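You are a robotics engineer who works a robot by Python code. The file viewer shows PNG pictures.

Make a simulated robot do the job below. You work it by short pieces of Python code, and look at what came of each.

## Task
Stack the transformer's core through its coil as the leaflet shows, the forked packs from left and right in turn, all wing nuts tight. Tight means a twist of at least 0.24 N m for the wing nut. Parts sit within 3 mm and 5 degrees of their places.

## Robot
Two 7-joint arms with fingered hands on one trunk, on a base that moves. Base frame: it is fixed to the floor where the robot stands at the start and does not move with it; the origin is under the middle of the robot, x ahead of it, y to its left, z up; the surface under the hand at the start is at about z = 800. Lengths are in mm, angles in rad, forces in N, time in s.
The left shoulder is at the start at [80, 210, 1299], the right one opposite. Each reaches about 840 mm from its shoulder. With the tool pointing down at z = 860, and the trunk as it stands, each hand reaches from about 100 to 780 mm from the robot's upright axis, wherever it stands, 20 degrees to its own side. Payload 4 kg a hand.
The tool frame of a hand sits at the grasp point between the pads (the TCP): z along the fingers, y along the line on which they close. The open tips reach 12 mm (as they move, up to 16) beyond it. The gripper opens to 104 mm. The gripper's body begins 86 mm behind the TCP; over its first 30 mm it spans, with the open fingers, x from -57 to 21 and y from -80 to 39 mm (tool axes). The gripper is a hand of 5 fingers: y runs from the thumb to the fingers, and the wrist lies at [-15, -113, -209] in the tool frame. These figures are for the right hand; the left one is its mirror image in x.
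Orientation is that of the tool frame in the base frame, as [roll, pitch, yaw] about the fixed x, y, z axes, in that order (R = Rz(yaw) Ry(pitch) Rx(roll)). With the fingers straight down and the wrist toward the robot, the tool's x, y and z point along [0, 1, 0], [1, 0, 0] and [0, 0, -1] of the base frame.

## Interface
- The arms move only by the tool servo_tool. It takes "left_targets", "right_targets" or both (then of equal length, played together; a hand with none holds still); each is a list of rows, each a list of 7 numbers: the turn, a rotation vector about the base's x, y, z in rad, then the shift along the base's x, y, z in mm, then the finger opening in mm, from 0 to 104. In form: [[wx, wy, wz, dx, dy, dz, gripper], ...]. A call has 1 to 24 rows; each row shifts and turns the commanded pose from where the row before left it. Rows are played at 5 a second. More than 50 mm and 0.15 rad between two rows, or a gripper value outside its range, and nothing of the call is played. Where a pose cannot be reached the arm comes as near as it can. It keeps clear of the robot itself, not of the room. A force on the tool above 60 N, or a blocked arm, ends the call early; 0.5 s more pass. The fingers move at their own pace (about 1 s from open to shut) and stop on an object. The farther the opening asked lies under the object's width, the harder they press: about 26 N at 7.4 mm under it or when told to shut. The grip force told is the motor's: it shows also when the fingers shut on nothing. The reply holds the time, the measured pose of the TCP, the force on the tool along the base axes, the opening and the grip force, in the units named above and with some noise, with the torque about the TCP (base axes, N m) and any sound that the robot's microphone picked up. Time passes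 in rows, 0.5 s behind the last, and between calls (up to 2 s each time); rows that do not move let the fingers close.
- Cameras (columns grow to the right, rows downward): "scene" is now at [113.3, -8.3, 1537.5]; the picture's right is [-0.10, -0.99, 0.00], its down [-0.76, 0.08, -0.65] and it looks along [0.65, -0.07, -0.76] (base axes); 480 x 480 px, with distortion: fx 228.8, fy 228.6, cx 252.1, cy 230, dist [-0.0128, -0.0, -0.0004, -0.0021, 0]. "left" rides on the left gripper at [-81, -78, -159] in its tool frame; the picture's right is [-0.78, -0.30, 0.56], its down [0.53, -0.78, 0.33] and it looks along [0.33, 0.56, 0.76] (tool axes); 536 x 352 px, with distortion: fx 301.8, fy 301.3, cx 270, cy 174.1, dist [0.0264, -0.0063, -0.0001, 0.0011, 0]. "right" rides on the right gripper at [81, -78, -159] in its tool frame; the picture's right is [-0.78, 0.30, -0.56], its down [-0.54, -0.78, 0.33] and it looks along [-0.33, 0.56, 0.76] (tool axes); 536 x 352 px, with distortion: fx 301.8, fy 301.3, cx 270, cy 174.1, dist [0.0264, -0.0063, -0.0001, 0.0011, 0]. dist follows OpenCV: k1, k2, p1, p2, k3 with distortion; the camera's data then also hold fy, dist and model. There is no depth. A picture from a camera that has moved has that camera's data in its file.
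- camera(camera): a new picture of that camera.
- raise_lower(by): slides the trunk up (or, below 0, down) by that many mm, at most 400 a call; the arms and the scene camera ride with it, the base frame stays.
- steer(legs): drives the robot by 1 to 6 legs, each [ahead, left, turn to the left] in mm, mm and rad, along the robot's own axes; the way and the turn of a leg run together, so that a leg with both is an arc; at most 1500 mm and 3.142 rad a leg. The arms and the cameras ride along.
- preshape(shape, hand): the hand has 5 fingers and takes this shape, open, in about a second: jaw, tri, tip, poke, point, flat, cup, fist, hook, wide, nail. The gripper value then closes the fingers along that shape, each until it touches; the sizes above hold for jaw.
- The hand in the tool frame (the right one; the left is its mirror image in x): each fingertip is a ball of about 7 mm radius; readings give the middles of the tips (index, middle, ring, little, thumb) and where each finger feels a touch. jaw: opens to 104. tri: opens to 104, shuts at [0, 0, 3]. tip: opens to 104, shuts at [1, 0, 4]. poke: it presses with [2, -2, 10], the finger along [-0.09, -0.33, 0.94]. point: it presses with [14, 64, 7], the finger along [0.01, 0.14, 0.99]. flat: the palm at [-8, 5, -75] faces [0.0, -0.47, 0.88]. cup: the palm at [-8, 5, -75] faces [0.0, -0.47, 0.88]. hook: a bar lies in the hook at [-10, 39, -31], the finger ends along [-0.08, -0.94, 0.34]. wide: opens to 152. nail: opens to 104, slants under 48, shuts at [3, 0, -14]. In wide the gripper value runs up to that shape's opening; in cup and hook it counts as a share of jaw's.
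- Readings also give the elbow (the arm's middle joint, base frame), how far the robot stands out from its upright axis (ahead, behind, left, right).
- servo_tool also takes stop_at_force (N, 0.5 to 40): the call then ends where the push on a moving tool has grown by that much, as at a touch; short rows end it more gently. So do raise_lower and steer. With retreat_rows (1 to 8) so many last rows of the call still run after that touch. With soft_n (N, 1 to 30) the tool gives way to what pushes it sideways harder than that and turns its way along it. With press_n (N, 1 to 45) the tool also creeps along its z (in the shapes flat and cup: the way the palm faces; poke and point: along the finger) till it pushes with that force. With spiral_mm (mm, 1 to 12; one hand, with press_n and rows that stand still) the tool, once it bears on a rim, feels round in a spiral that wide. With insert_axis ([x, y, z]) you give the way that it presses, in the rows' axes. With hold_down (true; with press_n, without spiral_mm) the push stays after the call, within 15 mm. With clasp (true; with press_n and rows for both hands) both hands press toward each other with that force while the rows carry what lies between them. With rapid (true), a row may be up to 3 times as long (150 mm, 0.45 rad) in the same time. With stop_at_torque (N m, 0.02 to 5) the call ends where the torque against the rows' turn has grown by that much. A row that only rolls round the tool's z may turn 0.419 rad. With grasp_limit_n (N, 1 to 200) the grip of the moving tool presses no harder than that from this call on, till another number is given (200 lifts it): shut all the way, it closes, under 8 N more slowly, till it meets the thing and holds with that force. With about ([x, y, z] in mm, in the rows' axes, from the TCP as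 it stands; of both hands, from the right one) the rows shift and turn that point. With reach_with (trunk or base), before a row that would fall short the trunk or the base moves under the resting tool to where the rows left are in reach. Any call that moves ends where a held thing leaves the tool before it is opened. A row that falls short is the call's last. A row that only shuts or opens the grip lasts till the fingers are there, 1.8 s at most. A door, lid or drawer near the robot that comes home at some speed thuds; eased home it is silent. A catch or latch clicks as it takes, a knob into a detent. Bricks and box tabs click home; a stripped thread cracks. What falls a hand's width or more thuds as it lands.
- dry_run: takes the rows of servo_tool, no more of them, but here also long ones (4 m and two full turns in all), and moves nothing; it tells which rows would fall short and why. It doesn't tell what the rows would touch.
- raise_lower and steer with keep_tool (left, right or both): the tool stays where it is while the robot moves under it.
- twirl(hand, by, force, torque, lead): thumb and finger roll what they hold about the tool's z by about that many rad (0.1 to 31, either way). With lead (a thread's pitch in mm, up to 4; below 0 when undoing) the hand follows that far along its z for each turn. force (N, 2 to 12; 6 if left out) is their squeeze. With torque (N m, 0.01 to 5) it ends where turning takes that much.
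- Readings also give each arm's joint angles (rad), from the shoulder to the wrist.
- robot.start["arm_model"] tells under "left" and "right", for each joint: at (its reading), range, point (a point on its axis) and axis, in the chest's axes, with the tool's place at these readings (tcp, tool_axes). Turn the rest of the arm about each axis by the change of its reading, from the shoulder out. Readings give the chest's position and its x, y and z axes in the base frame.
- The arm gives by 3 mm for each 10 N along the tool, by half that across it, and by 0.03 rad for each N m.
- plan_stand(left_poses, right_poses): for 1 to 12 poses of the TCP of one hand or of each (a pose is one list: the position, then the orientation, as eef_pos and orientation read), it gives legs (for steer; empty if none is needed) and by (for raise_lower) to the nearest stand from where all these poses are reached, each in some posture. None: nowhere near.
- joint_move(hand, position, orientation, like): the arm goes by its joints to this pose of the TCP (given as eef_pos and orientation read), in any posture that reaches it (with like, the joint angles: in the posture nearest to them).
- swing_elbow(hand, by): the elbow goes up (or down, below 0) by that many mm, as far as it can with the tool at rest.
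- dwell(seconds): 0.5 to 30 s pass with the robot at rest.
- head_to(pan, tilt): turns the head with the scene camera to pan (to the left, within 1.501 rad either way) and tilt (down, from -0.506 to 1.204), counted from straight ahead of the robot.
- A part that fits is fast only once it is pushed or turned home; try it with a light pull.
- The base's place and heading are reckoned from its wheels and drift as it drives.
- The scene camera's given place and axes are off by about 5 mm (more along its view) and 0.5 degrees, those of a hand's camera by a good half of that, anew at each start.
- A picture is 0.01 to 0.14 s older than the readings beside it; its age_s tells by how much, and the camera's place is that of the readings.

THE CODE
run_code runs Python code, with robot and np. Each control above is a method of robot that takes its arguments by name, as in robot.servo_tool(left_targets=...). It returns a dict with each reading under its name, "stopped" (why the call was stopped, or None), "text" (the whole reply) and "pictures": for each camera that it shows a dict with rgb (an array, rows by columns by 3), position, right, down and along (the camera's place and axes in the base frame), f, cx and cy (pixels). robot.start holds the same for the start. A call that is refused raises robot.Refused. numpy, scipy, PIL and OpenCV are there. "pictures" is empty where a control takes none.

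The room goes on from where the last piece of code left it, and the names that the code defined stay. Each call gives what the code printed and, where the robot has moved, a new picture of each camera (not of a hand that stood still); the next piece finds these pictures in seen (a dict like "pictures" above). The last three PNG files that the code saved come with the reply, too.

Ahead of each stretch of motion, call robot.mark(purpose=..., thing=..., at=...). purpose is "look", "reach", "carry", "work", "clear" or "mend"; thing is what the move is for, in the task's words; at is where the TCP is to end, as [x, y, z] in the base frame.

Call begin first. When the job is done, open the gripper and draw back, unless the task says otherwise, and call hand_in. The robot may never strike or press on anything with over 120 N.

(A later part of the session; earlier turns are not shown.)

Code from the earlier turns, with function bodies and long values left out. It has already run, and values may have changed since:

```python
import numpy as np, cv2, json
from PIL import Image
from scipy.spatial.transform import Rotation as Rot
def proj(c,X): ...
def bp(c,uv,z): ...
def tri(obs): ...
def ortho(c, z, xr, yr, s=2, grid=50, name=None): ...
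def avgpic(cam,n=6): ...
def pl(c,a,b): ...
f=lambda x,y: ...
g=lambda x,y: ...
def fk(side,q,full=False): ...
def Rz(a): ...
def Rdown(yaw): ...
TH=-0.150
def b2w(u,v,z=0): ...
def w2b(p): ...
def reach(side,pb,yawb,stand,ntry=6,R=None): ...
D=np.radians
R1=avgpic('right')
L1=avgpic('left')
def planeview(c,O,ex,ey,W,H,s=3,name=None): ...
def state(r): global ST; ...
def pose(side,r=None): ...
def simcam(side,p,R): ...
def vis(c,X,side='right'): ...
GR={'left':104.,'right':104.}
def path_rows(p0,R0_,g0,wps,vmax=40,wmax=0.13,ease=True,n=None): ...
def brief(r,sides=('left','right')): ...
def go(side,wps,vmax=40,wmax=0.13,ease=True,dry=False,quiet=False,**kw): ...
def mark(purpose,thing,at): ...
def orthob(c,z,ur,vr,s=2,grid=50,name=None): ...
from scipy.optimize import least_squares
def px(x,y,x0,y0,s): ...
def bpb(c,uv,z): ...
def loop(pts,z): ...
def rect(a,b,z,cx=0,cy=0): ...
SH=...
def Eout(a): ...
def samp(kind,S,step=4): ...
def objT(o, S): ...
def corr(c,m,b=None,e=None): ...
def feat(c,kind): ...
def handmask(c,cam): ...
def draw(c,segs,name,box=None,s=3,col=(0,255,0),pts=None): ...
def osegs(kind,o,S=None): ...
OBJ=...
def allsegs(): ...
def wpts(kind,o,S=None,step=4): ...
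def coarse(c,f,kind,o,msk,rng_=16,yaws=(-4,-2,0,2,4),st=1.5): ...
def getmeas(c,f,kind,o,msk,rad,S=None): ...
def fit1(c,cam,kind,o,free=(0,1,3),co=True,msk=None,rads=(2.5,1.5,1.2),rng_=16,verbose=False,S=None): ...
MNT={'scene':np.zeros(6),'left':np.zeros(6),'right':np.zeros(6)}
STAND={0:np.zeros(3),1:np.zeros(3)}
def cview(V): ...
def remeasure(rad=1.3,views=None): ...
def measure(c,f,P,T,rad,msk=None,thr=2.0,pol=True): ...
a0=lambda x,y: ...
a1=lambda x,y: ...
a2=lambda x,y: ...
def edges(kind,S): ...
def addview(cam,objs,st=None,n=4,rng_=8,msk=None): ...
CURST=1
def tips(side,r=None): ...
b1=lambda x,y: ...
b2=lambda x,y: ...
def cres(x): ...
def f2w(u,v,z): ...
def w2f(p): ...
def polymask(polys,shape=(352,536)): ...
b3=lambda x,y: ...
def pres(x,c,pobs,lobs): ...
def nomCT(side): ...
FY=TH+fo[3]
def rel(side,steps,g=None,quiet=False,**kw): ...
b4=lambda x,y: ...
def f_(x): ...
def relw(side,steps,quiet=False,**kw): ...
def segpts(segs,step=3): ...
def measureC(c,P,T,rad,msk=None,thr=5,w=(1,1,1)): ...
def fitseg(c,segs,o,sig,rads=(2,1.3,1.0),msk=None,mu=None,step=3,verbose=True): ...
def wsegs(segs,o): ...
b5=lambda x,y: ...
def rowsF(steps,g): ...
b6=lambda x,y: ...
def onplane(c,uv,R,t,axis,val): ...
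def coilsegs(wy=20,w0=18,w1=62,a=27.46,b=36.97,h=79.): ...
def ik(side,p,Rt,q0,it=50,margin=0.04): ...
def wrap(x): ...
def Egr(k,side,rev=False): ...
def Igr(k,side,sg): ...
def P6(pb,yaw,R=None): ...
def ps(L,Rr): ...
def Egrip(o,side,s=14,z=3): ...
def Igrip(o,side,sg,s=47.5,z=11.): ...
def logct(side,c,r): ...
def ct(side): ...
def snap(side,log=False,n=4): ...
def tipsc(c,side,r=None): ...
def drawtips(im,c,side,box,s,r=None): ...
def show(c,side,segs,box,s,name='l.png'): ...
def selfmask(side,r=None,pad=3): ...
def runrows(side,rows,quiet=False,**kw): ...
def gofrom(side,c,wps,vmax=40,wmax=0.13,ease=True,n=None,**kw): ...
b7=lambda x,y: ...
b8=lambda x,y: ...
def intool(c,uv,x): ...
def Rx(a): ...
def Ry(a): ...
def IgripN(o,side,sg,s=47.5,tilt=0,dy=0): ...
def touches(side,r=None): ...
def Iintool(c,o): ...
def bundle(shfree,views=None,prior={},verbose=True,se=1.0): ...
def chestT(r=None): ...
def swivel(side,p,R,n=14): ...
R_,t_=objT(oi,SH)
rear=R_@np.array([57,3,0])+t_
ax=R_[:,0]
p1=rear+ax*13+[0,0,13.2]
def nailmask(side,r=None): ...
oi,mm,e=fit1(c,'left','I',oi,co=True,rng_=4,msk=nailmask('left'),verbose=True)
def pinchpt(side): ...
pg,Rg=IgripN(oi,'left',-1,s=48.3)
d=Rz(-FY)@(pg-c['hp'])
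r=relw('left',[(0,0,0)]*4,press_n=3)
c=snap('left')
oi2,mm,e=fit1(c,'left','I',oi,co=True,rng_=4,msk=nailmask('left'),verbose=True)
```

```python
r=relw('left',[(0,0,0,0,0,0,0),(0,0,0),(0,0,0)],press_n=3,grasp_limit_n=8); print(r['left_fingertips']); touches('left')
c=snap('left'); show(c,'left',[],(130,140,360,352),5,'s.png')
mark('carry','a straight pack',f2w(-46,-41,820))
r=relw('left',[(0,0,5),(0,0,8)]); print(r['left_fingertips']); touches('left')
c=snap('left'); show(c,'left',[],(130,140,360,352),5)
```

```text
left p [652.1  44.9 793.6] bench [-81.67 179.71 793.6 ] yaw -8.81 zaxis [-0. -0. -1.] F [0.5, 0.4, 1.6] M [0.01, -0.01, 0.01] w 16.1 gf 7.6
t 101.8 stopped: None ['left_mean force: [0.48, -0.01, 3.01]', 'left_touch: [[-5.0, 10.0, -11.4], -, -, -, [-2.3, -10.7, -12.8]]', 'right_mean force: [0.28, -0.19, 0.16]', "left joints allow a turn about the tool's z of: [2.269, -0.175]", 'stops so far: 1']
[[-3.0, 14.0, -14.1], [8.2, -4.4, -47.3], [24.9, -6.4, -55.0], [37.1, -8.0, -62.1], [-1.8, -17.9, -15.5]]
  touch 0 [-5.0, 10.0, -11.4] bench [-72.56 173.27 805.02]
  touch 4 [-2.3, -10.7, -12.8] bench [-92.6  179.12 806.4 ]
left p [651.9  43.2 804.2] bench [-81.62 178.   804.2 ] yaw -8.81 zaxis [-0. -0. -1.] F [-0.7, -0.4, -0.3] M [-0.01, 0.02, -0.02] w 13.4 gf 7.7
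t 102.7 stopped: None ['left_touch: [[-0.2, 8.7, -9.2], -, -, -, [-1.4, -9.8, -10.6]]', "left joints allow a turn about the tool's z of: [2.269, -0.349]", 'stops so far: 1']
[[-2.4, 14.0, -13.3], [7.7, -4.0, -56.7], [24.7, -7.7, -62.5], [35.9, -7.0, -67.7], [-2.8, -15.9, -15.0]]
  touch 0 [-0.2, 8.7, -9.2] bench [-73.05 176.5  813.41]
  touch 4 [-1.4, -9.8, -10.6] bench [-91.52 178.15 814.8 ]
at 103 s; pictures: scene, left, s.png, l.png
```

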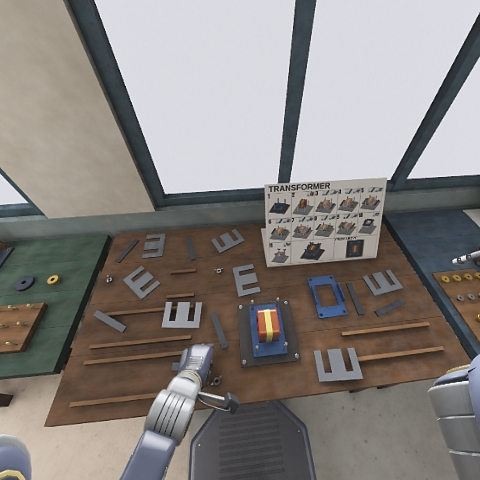

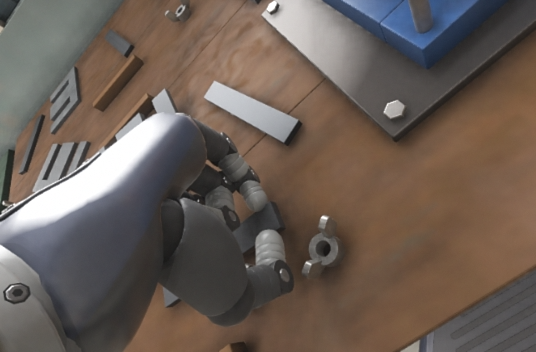

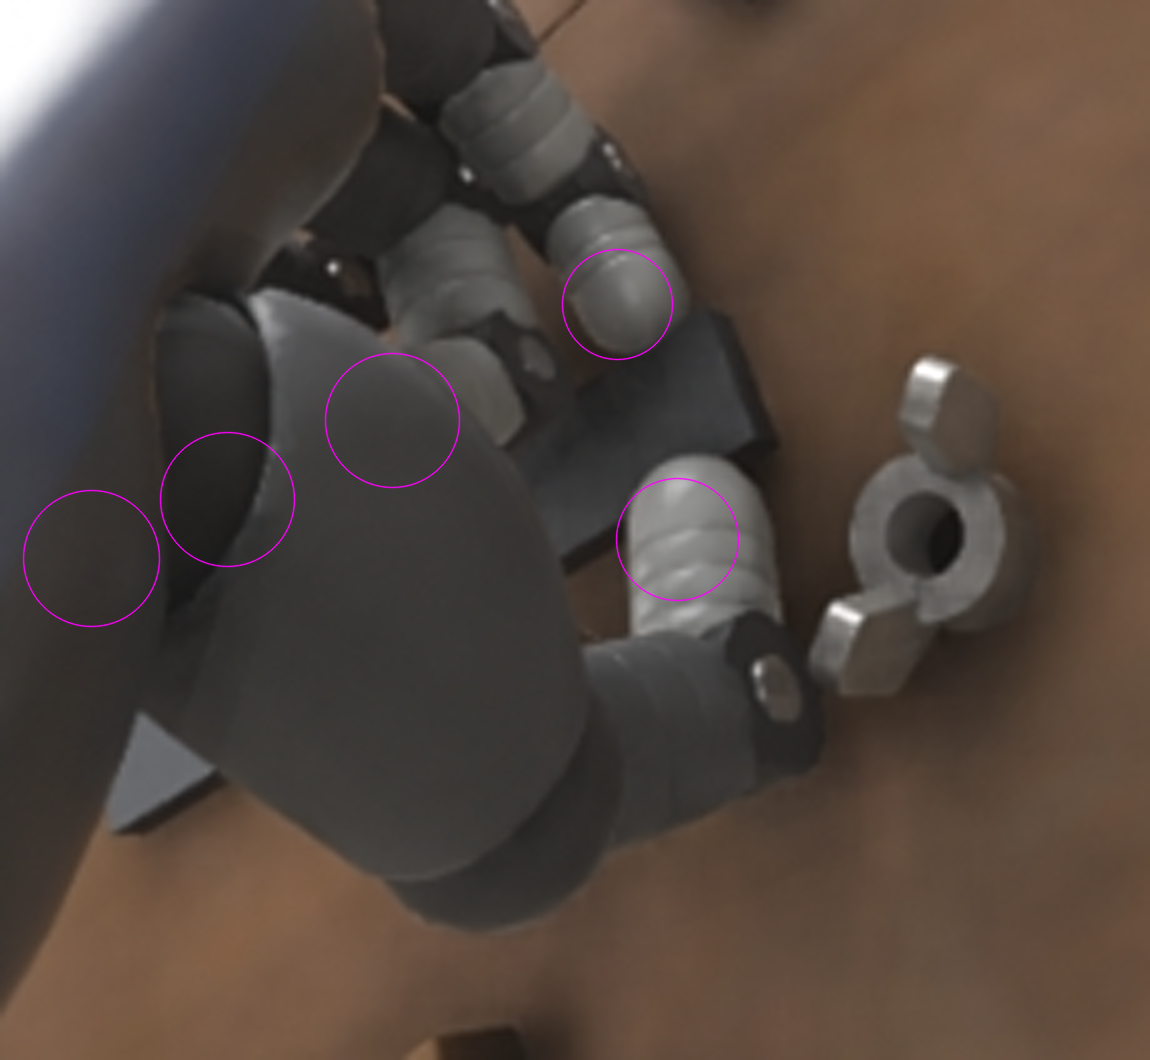

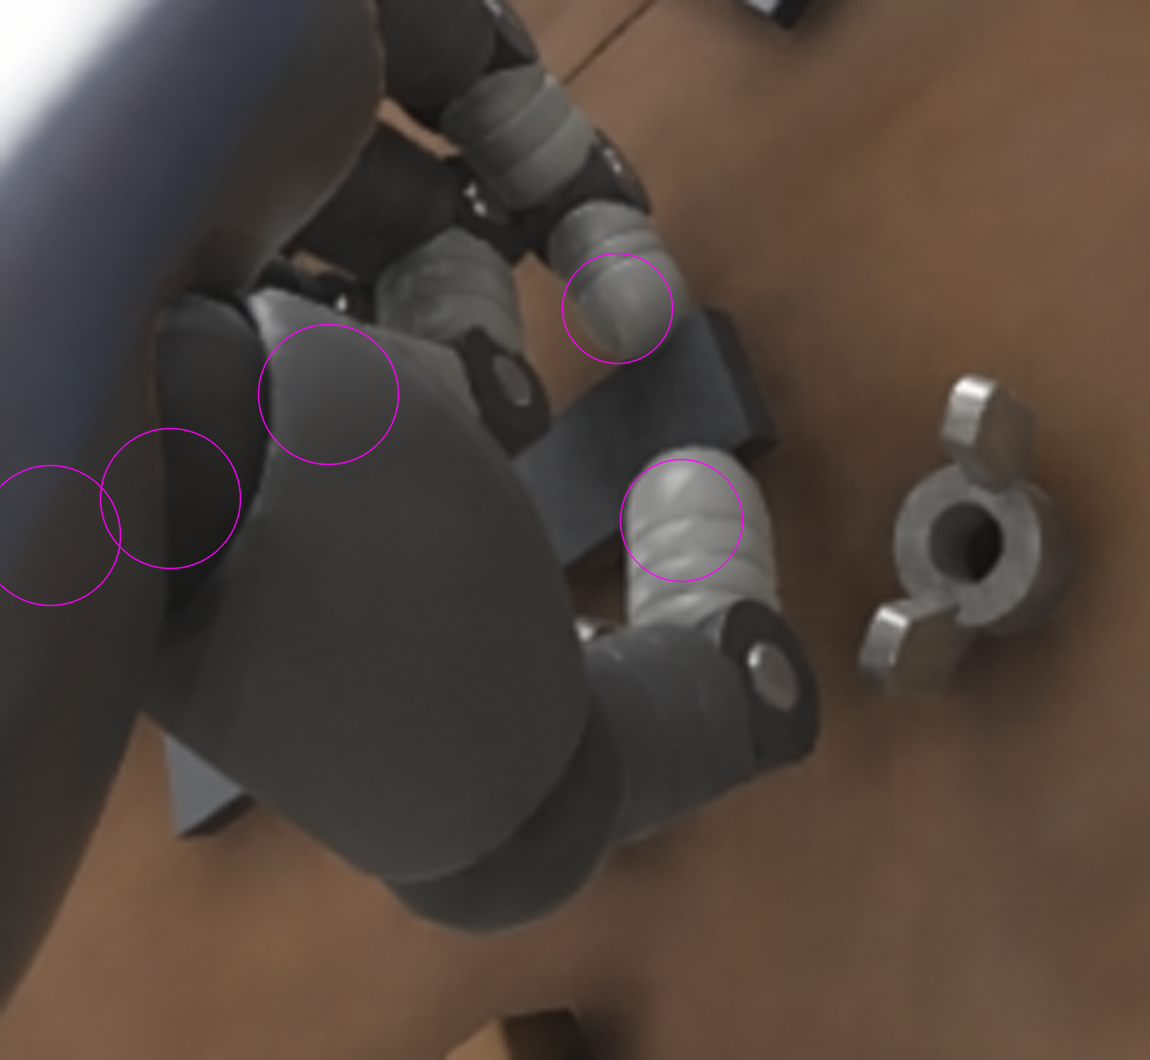

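```python
def Ifit6(c,side,o,sig=(4,4,4,.1,.1,.1),msk=None,rads=(3,2,1.3),verbose=True):
    segs=[(p,q) for p,q in edges('I',SH)]
    sg=[]
    for p,q in segs:
        p=np.array(p,float);q=np.array(q,float);d=(q-p)/np.linalg.norm(q-p); sg.append((p+2*d,q-2*d))
    return fitseg(c,sg,o,sig,rads=rads,msk=nailmask(side) if msk is None else msk,step=2,verbose=verbose)
r=relw('left',[(0,0,0),(0,0,0),(0,0,4),(0,0,5)],grasp_limit_n=18); print(r['left_fingertips']); touches('left')
c=snap('left'); show(c,'left',[],(130,140,360,352),5)
```

```text
left p [653.5  43.7 813.1] bench [-80.11 178.74 813.1 ] yaw -8.53 zaxis [ 0. -0. -1.] F [0.7, 0.3, -0.6] M [0.0, 0.01, -0.01] w 11.0 gf 17.6
t 104.0 stopped: None ['left_touch: [[-12.7, 7.3, -6.7], -, -, -, [-6.7, -11.5, -6.2]]', "left joints allow a turn about the tool's z of: [2.269, -0.349]", 'stops so far: 1']
[[-10.9, 12.2, -12.4], [8.2, -3.0, -58.5], [24.1, -4.4, -65.2], [37.2, -6.3, -69.5], [-1.9, -16.3, -14.7]]
  touch 0 [-12.7, 7.3, -6.7] bench [-74.78 165.1  819.82]
  touch 4 [-6.7, -11.5, -6.2] bench [-92.48 173.82 819.3 ]
at 104 s; pictures: scene, left, l.png
```

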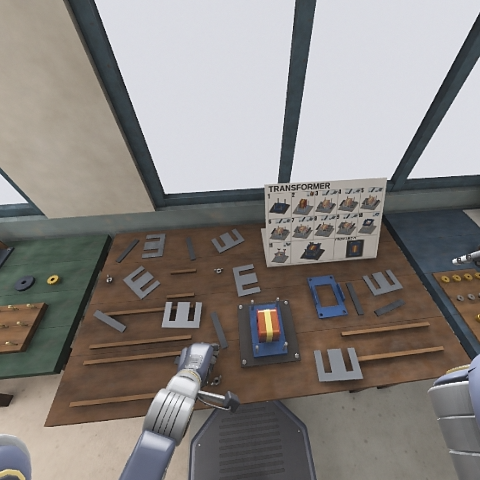

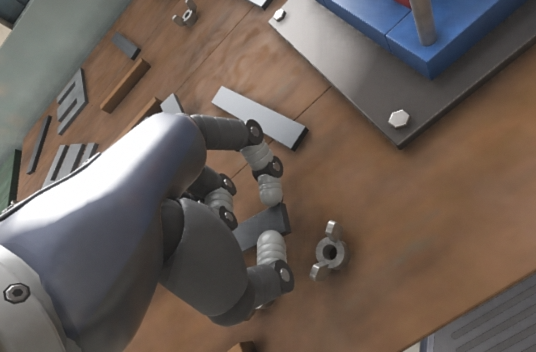

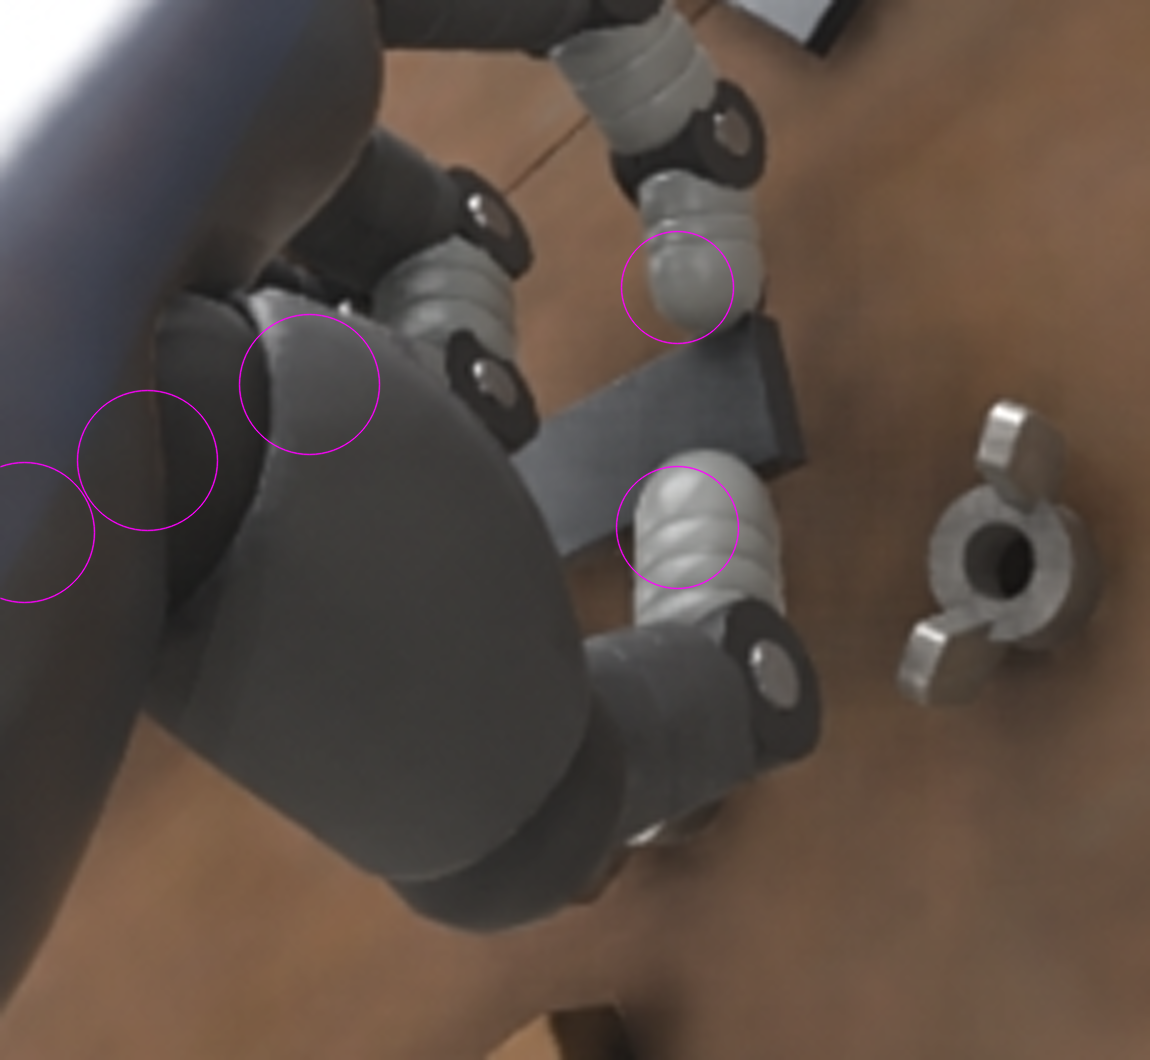

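```python
mark('mend','a straight pack',b2w(-60,133,795))
steps=[(8,-3,0,0,0,2),(10,-8,0,0,0,4),(4,-12,0,0,0,5),(1,-12,0,0,0,5),(0,-9,-2,0,0,3),(0,-2,-6),(0,0,-5),(0,0,-3)]
print(robot.dry_run(left_targets=rowsF(steps,0))['text'])
r=relw('left',steps,stop_at_force=4); touches('left')
c=snap('left'); show(c,'left',[],(130,100,420,352),4)
```

```text
every row is in reach
left fingertips at the last pose, as now bent (base frame): [[681.0, -15.0, 811.0], [666.0, 3.0, 856.0], [664.0, 20.0, 863.0], [662.0, 32.0, 868.0], [653.0, -7.0, 812.0]]
left p [668.5  -4.7 798. ] bench [-58.05 133.12 798.  ] yaw 10.38 zaxis [-0. -0. -1.] F [-0.1, 0.0, -0.1] M [0.02, -0.02, 0.01] w 11.0 gf 17.8
t 107.7 stopped: stopped in row 8 (left hand): the force on the tool changed by as much as was asked; the commanded pose now lies on the row's line, as far along as the tool got ['left_touch: [[1.1, 8.3, -6.8], -, -, -, [-2.3, -11.4, -5.7]]', "left joints allow a turn about the tool's z of: [2.967, 0.0]", 'stops so far: 1', "stopped in row 8 (left hand): the force on the tool changed by as much as was asked; the commanded pose now lies on the row's line, as far along as the tool got"]
  touch 0 [1.1, 8.3, -6.8] bench [-50.06 135.71 804.78]
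  touch 4 [-2.3, -11.4, -5.7] bench [-68.83 128.81 803.73]
at 108 s; pictures: scene, left, l.png
```

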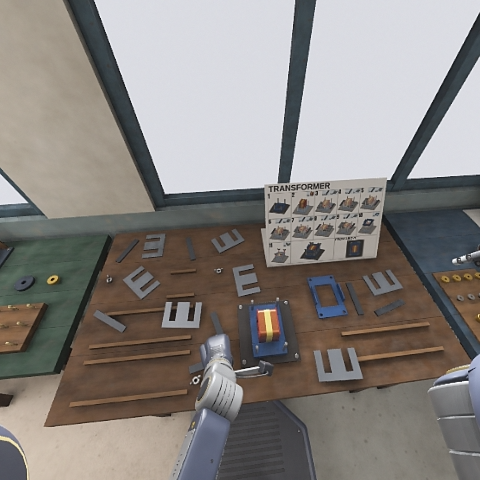

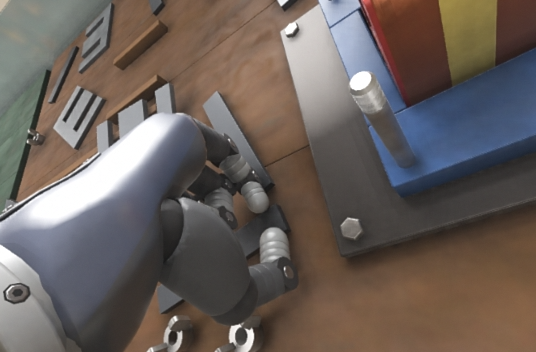

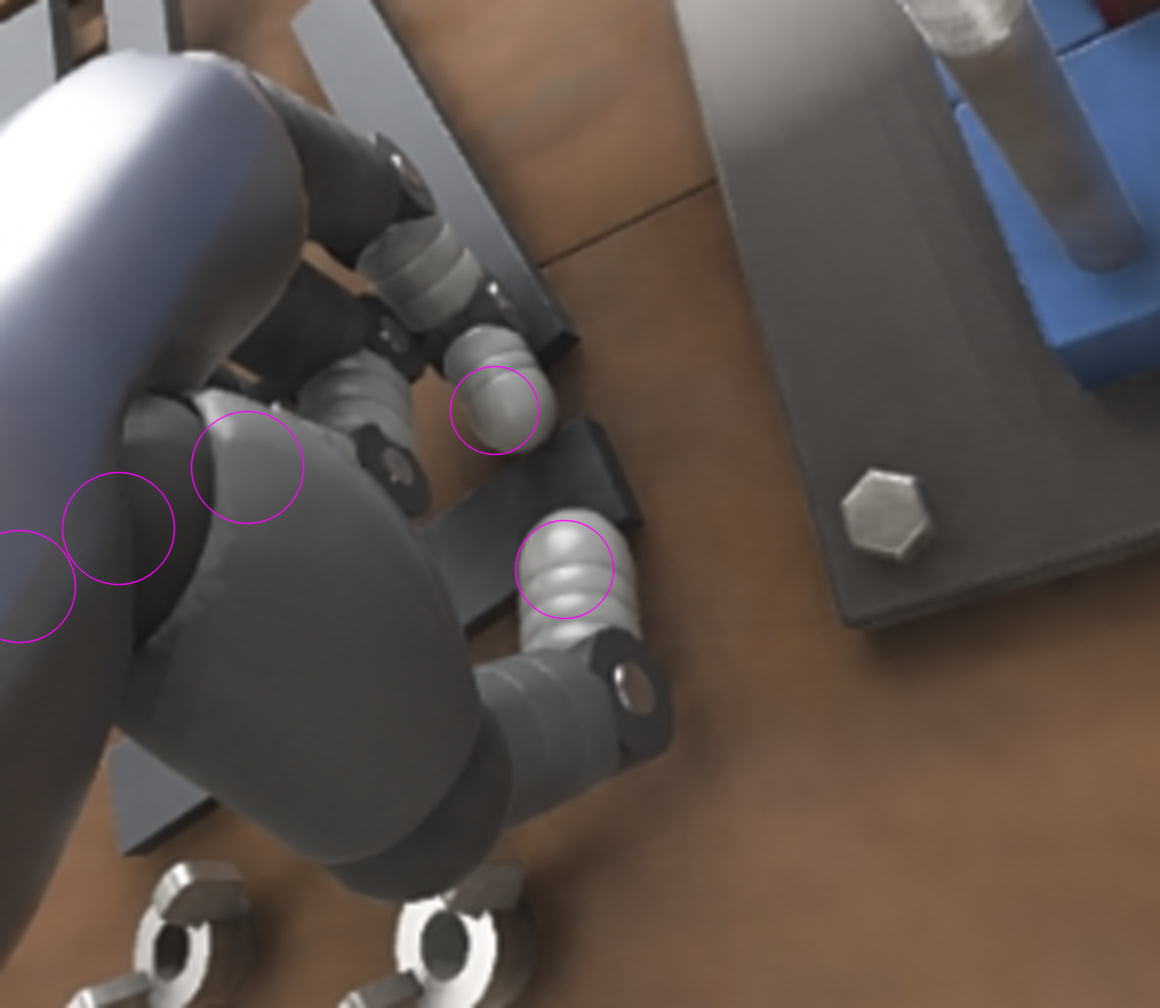

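```python
def Ipose_from_tool(c,end=-13.,y=0,z=-7.,pitch=0,yaw=0,side='left'):
    # I held near its end; returns the bench pose vector (local -x end is the pinched one)
    sg=1 if side=='left' else -1
    Rl=c['hR']@Rz(yaw)@Ry(-sg*pitch)@np.diag([sg,-sg,-1.]); t=c['hp']+c['hR']@np.array([sg*end,y,z])+Rl@[57,0,0]
    return RT2o(Rl,t)
def RT2o(R,t):
    Rb=Rz(-TH)@R; z=Rb[:,2]; axv=np.cross([0,0,1],z); an=np.arctan2(np.linalg.norm(axv),z[2]); axv=axv/(np.linalg.norm(axv)+1e-12)*an
    Ry_=Rot.from_rotvec(-axv).as_matrix()@Rb; yaw=np.arctan2(Ry_[1,0],Ry_[0,0]); w=Rz(-yaw)@axv; p=w2b(t)
    return np.array([p[0],p[1],p[2]-SH['zt'],yaw,w[0],w[1]])
o0=Ifit6(c,'left',Ipose_from_tool(c,z=-3),sig=(3,3,1,.1,.03,.01),rads=(5,3,2,1.3))
r=relw('left',[(0,0,6),(0,0,8),(0,0,8)]); touches('left')
c=snap('left'); show(c,'left',[],(130,140,360,352),5)
```

```text
fit [-69.03 173.88   0.74] [102.08  -0.48   0.07] n 9 / 124 med 0.2 sd [1.66 0.69 0.98] [1.81 1.68 0.57]
left p [668.8  -4.7 820.4] bench [-57.75 133.17 820.4 ] yaw 10.38 zaxis [-0. -0. -1.] F [1.0, -0.1, -1.1] M [-0.01, -0.02, 0.04] w 11.0 gf 18.3
t 108.7 stopped: None ['left_touch: [[0.5, 8.2, -7.3], -, -, -, [-0.7, -11.3, -7.0]]', "left joints allow a turn about the tool's z of: [2.793, 0.0]", 'stops so far: 1']
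  touch 0 [0.5, 8.2, -7.3] bench [-49.76 135.16 827.68]
  touch 4 [-0.7, -11.3, -7.0] bench [-68.72 130.46 827.43]
at 109 s; pictures: scene, left, l.png
```

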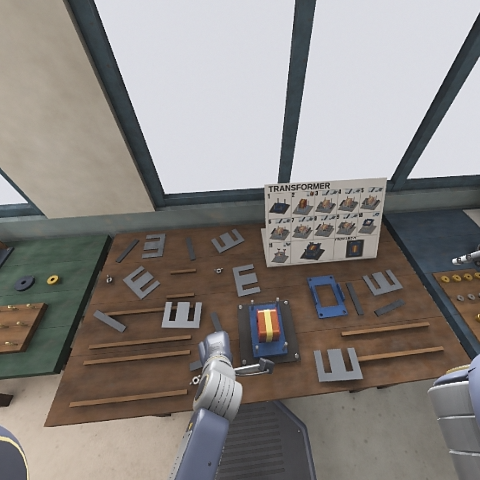

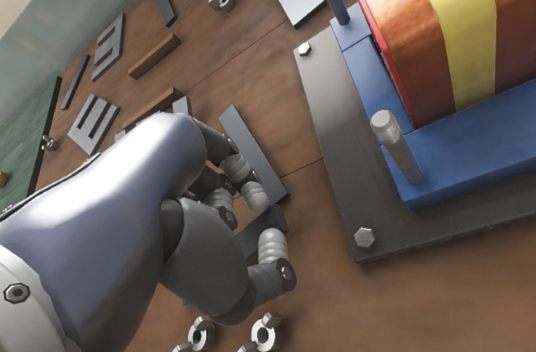

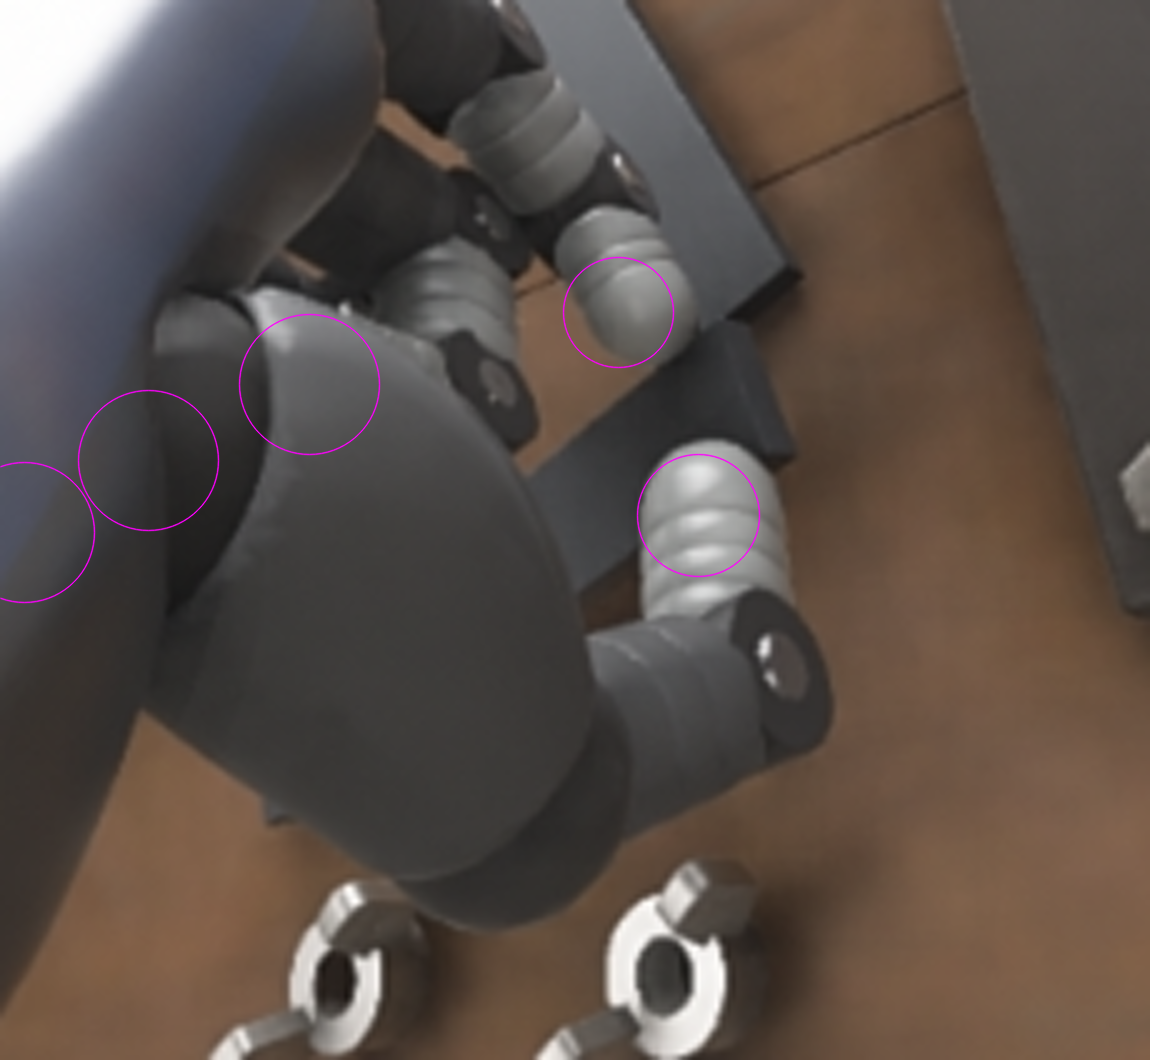

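```python
r=relw('left',[(0,-1,-6,0,0,-5),(0,-1,-6,0,0,-5),(0,0,-5,0,0,-3),(0,0,-3),(0,0,-2),(0,0,-1.5)],stop_at_force=4)
mark('reach','a straight pack',b2w(-58,182,793))
r=relw('left',[(0,0,0,0,0,0,29),(0,0,10),(0,8,14),(0,25,6),(0,14,0)],grasp_limit_n=200)
c=snap('left',True)
oi,mm,e=fit1(c,'left','I',np.array([-58,178,0,D(91),0,0]),co=True,rng_=10,msk=nailmask('left'),verbose=True); print(Iintool(c,oi)); show(c,'left',osegs('I',oi),(150,140,460,352),4)
```

```text
left p [670.3  -7.8 803.1] bench [-55.8  130.32 803.1 ] yaw -2.05 zaxis [-0.  0. -1.] F [0.1, -0.1, -0.3] M [0.0, -0.01, -0.01] w 0.1 gf 0.1
t 110.1 stopped: stopped in row 5 (left hand): the held thing left the tool; the commanded pose is now the measured one ["left joints allow a turn about the tool's z of: [2.793, -0.175]", 'stops so far: 1', 'stopped in row 5 (left hand): the held thing left the tool; the commanded pose is now the measured one']
left p [675.2  39.4 831.8] bench [-58.01 177.73 831.8 ] yaw -2.05 zaxis [-0.  0. -1.] F [-0.4, -0.1, 0.1] M [-0.07, 0.0, -0.03] w 27.9 gf 0.0
t 112.0 stopped: None ["left joints allow a turn about the tool's z of: [2.269, -0.175]", 'stops so far: 1']
fit I [-55.58 171.66   0.  ] [87.1  0.   0. ] n 41 med 0.08
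[array([-64.02,  -7.57,  32.51]), array([-64.27,  11.43,  32.46]), array([49.97, -6.08, 32.74]), array([49.72, 12.92, 32.69])]
at 112 s; pictures: scene, left, l.png
```

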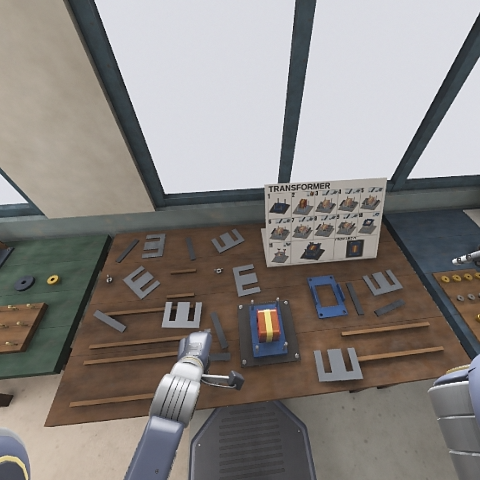

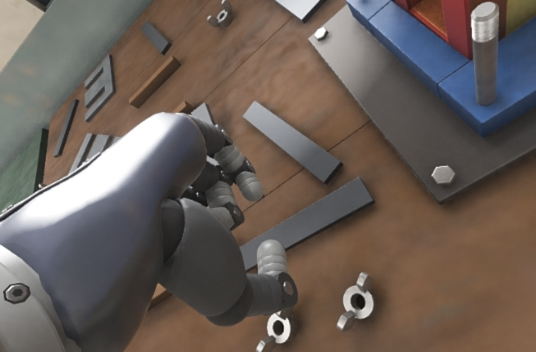

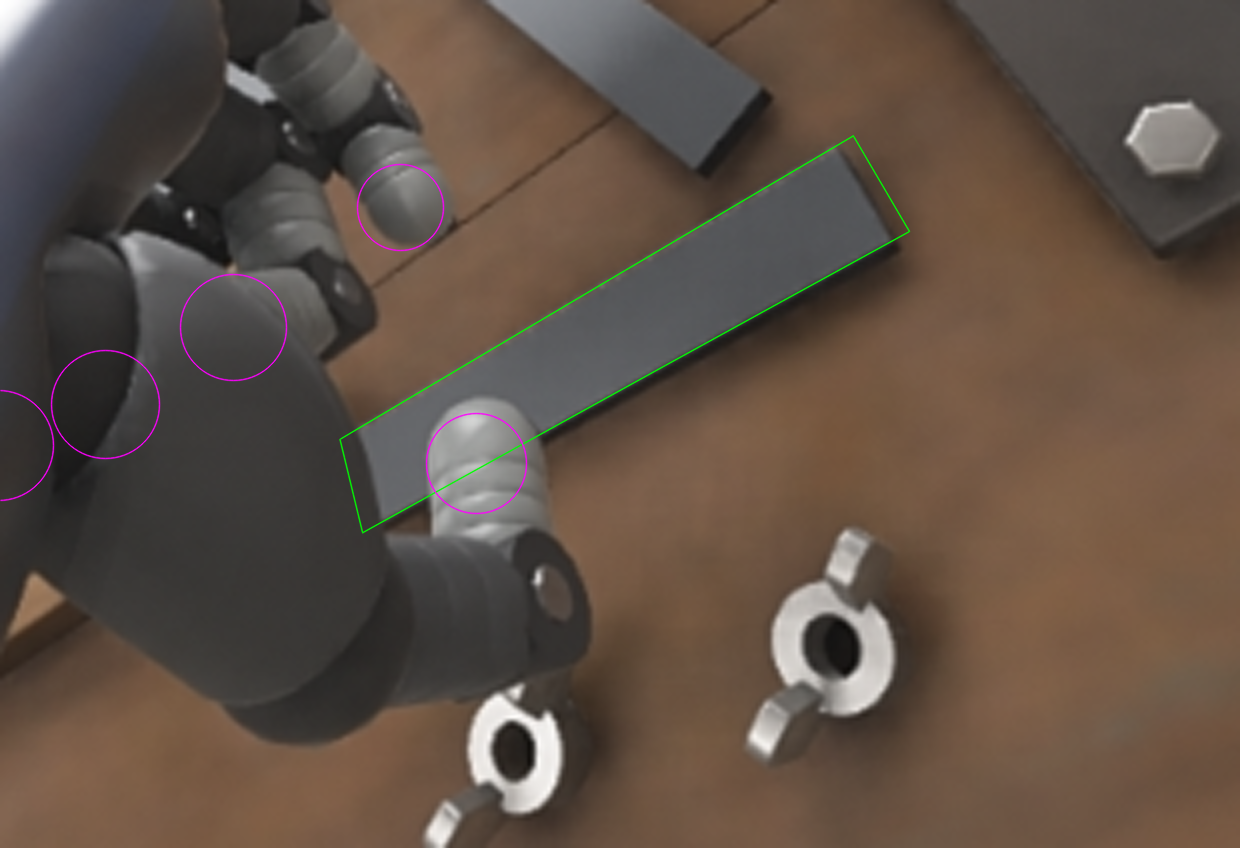

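```python
def outline(kind):
    a=19.
    return Eout(a) if kind=='E' else [(-57,-9.5),(57,-9.5),(57,9.5),(-57,9.5)]
def platepts(kind,step=3.):
    pts=outline(kind); P=[];T=[];N=[]
    for i in range(len(pts)):
        A=np.array(pts[i],float);B_=np.array(pts[(i+1)%len(pts)],float);L=np.linalg.norm(B_-A);d=(B_-A)/L
        for s in np.linspace(2.5,L-2.5,max(3,int(L/(step if L>25 else step/2)))):
            P.append([*(A+d*s),0]);T.append([*d,0]);N.append([d[1],-d[0],0])
    return np.array(P),np.array(T),np.array(N)
def fitplate(c,kind,o,sig=(6,6,.05,.1,.0005,.0005),msk=None,rads=(4,2.5,1.5,1.2),sil=True,verbose=True,mu=None,t=None,keep=None,coarse_=0):
    o=np.array(o,float); sig=np.array(sig,float); t=SH['t'] if t is None else t
    im=c['rgb'].astype(float); lum=im.sum(2)/3
    fB=im[...,2]; fS=(im[...,2]-im[...,0])/(lum+25)*110
    if coarse_: o=coarse(c,feat(c,kind),kind,o,msk,coarse_,yaws=(-3,-1.5,0,1.5,3),st=1.)
    mu=o.copy() if mu is None else np.array(mu,float)
    P,T,N=platepts(kind)
    if keep is not None: k=keep(P); P,T,N=P[k],T[k],N[k]
    for rad in rads:
        R,tt=objT(o,SH); W=P@R.T+tt; v=c['position']-W; v/=np.linalg.norm(v,axis=1,keepdims=True)
        vis=((N@R.T)*v).sum(1)>0.04
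        Pt=P+[0,0,t]; sets=[]
        for sel,Q,f in ((vis,Pt,fB),(~vis,Pt,fS if (sil and kind=='I') else fB))+(((vis,P,fS),) if sil and kind=='I' else ()):
            if sel.sum()<2: continue
            i,m,n,g=measure(c,f,Q[sel]@R.T+tt,T[sel]@R.T,rad,msk,thr=3); sets.append((Q[sel][i],m[i],n[i]))
        Q=np.concatenate([s[0] for s in sets]); m=np.concatenate([s[1] for s in sets]); n=np.concatenate([s[2] for s in sets])
        def res(x):
            R,tt=objT(x[:6],SH); r=((proj(c,Q@R.T+tt)-m)*n).sum(1)+x[6]
            s_=0.3 if rad<2 else 0.8
            return np.r_[np.sign(r)*s_*np.sqrt(np.log1p((r/s_)**2))/0.4,(x[:6]-mu)/sig,x[6]/.2]
        sol=least_squares(res,np.r_[o,0],x_scale=[1,1,1,.01,.01,.01,1]); o=sol.x[:6]
    sd=np.sqrt(np.diag(np.linalg.inv(sol.jac.T@sol.jac)))
    if verbose: print('fit',kind,o[:3],np.degrees(o[3:]),'n',len(Q),'med',(np.median(np.abs(sol.fun[:-7]))*.4).round(2),'bias',sol.x[6].round(2),'sd',sd[:3],np.degrees(sd[3:6]))
    return o
def psegs(kind,o):
    pts=outline(kind); return wsegs(loop(pts,SH['t']),o)
for t in (4.5,5,5.5):
    oi3=fitplate(c,'I',oi+[0,3,0,0,0,0],msk=nailmask('left'),t=t)
oi=fitplate(c,'I',oi+[0,3,0,0,0,0],msk=nailmask('left')); print(Iintool(c,oi))
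pg,Rg=IgripN(oi,'left',-1,s=0); print(w2b(pg),w2b(c['hp']))
im=orthob(c,812,(-150,0),(100,250),5,grid=10); 
Image.fromarray(np.hstack([im,cv2.resize(draw(c,psegs('I',oi),None,(290,150,400,260),7),(750,750))])).save('l.png')
```

```text
fit I [-55.12 174.98   0.  ] [87.1 -0.  -0. ] n 95 med 0.11 bias 0.13 sd [0.06 0.07 0.05] [0.11 0.03 0.03]
fit I [-55.35 174.94   0.  ] [87.13 -0.   -0.  ] n 95 med 0.12 bias 0.1 sd [0.06 0.07 0.05] [0.12 0.03 0.03]
fit I [-55.58 174.92   0.  ] [87.15 -0.   -0.  ] n 92 med 0.11 bias 0.08 sd [0.06 0.08 0.05] [0.11 0.03 0.03]
fit I [-55.35 174.94   0.  ] [87.13 -0.   -0.  ] n 95 med 0.12 bias 0.1 sd [0.06 0.07 0.05] [0.12 0.03 0.03]
[array([-60.74,  -7.43,  32.52]), array([-60.98,  11.57,  32.46]), array([53.25, -6.  , 32.75]), array([53.01, 13.  , 32.69])]
[-55.16 178.64 792.5 ] [-57.89 178.84 832.62]
at 112 s; pictures: l.png
```

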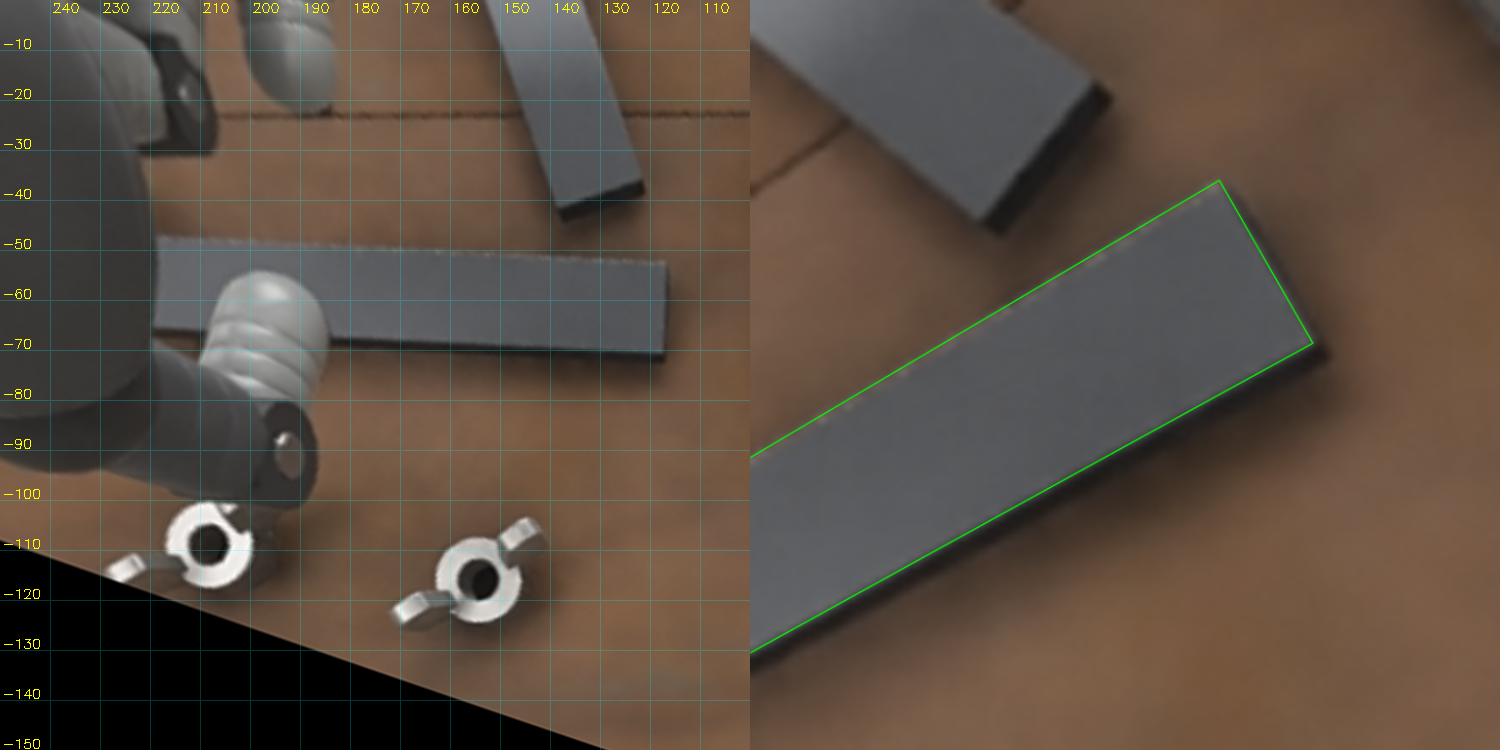

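```python
import inspect
sc=avgpic('scene',4)
Image.fromarray(sc['rgb'].astype(np.uint8)).resize((1200,1200),Image.LANCZOS).save('s.png')
c=snap('left')
Image.fromarray(c['rgb'].astype(np.uint8)).resize((1340,880),Image.LANCZOS).save('l.png')
cr=snap('right')
Image.fromarray(cr['rgb'].astype(np.uint8)).resize((1340,880),Image.LANCZOS).save('r.png')
brief(ST)
print(ST['text'])
print(SH, STAND, CURST)
```

```text
left p [675.2  39.4 831.8] bench [-58.01 177.73 831.8 ] yaw -2.05 zaxis [-0.  0. -1.] F [-0.4, -0.1, 0.1] M [-0.07, 0.0, -0.03] w 27.9 gf 0.0
right p [ 596.4 -532.4 1115.2] bench [ -50.48 -399.43 1115.2 ] yaw 5.17 zaxis [ 0.01 -0.   -1.  ] F [1.0, 0.5, 0.7] M [0.02, 0.01, 0.0] w 103.6 gf 0.0
t 112.0 stopped: None ["left joints allow a turn about the tool's z of: [2.269, -0.175]", 'stops so far: 1']
clock: 112.0
left_eef_pos: [675.2, 39.4, 831.8]
left_orientation: [-3.139, -0.001, 1.385]
left_ft_force: [-0.4, -0.1, 0.1]
left_moment: [-0.07, 0.0, -0.03]
left_gripper_width: 27.9
left_gripper_force: 0.0
left_shape: nail
left_fingertips: [[-2.1, 21.8, -13.3], [7.7, -3.7, -48.1], [25.1, -7.0, -54.6], [36.6, -8.1, -62.1], [-1.7, -22.6, -14.5]]
left_joint angles: [0.14, -0.67, -0.452, 1.998, -0.478, -0.764, 0.33]
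left_elbow: [294.0, 192.5, 1074.1]
right_eef_pos: [596.4, -532.4, 1115.2]
right_orientation: [3.137, 0.0, 1.511]
right_ft_force: [1.0, 0.5, 0.7]
right_moment: [0.02, 0.01, 0.0]
right_gripper_width: 103.6
right_gripper_force: 0.0
right_shape: nail
right_fingertips: [[0.2, 58.1, 1.9], [-9.2, -3.7, -46.6], [-25.8, -6.6, -55.2], [-35.8, -7.8, -62.4], [0.2, -60.2, 3.1]]
right_joint angles: [1.717, 0.77, -0.546, 1.918, 1.164, -1.981, -0.503]
right_elbow: [366.3, -413.3, 1072.9]
left joints allow a turn about the tool's z of: [2.269, -0.175]
trunk travel left (down, up): [-674.0, 166.0]
robot x, y, heading: [384.8, -10.0, -0.141]
stands out: [351.0, 270.0, 281.0, 558.0]
chest position: [383.7, -12.8, 1302.6]
chest axes: [[0.9901, -0.1405, -0.0005], [0.1405, 0.9901, 0.0012], [0.0003, -0.0013, 1.0]]
head pan, tilt: [-0.105, 0.86]
stops so far: 1
{'a': 19.0, 't': 5.0, 'fx': np.float64(72.28398328303851), 'fy': np.float64(47.460443961380705), 'hx': np.float64(37.792131414538176), 'hy': np.float64(28.503386292768095), 'fz': np.float64(24.591509590548856), 'px': 90.0, 'py': 85.0, 'pz': 5.0, 'cx': 27.5, 'cy': 37.0, 'ch': 79.0, 'wy': 20.0, 'w0': 17.5, 'w1': 61.5, 'ty': 47.5, 'tx': np.float64(72.0261803815378), 'tz': np.float64(4.723116247951028), 'thx': np.float64(38.70692543724258), 'thy': np.float64(29.513871186058978), 'zt': 800.0} {0: array([3.26, 8.14, 0.01]), 1: array([0., 0., 0.])} 1
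at 112 s; pictures: s.png, l.png, r.png
```

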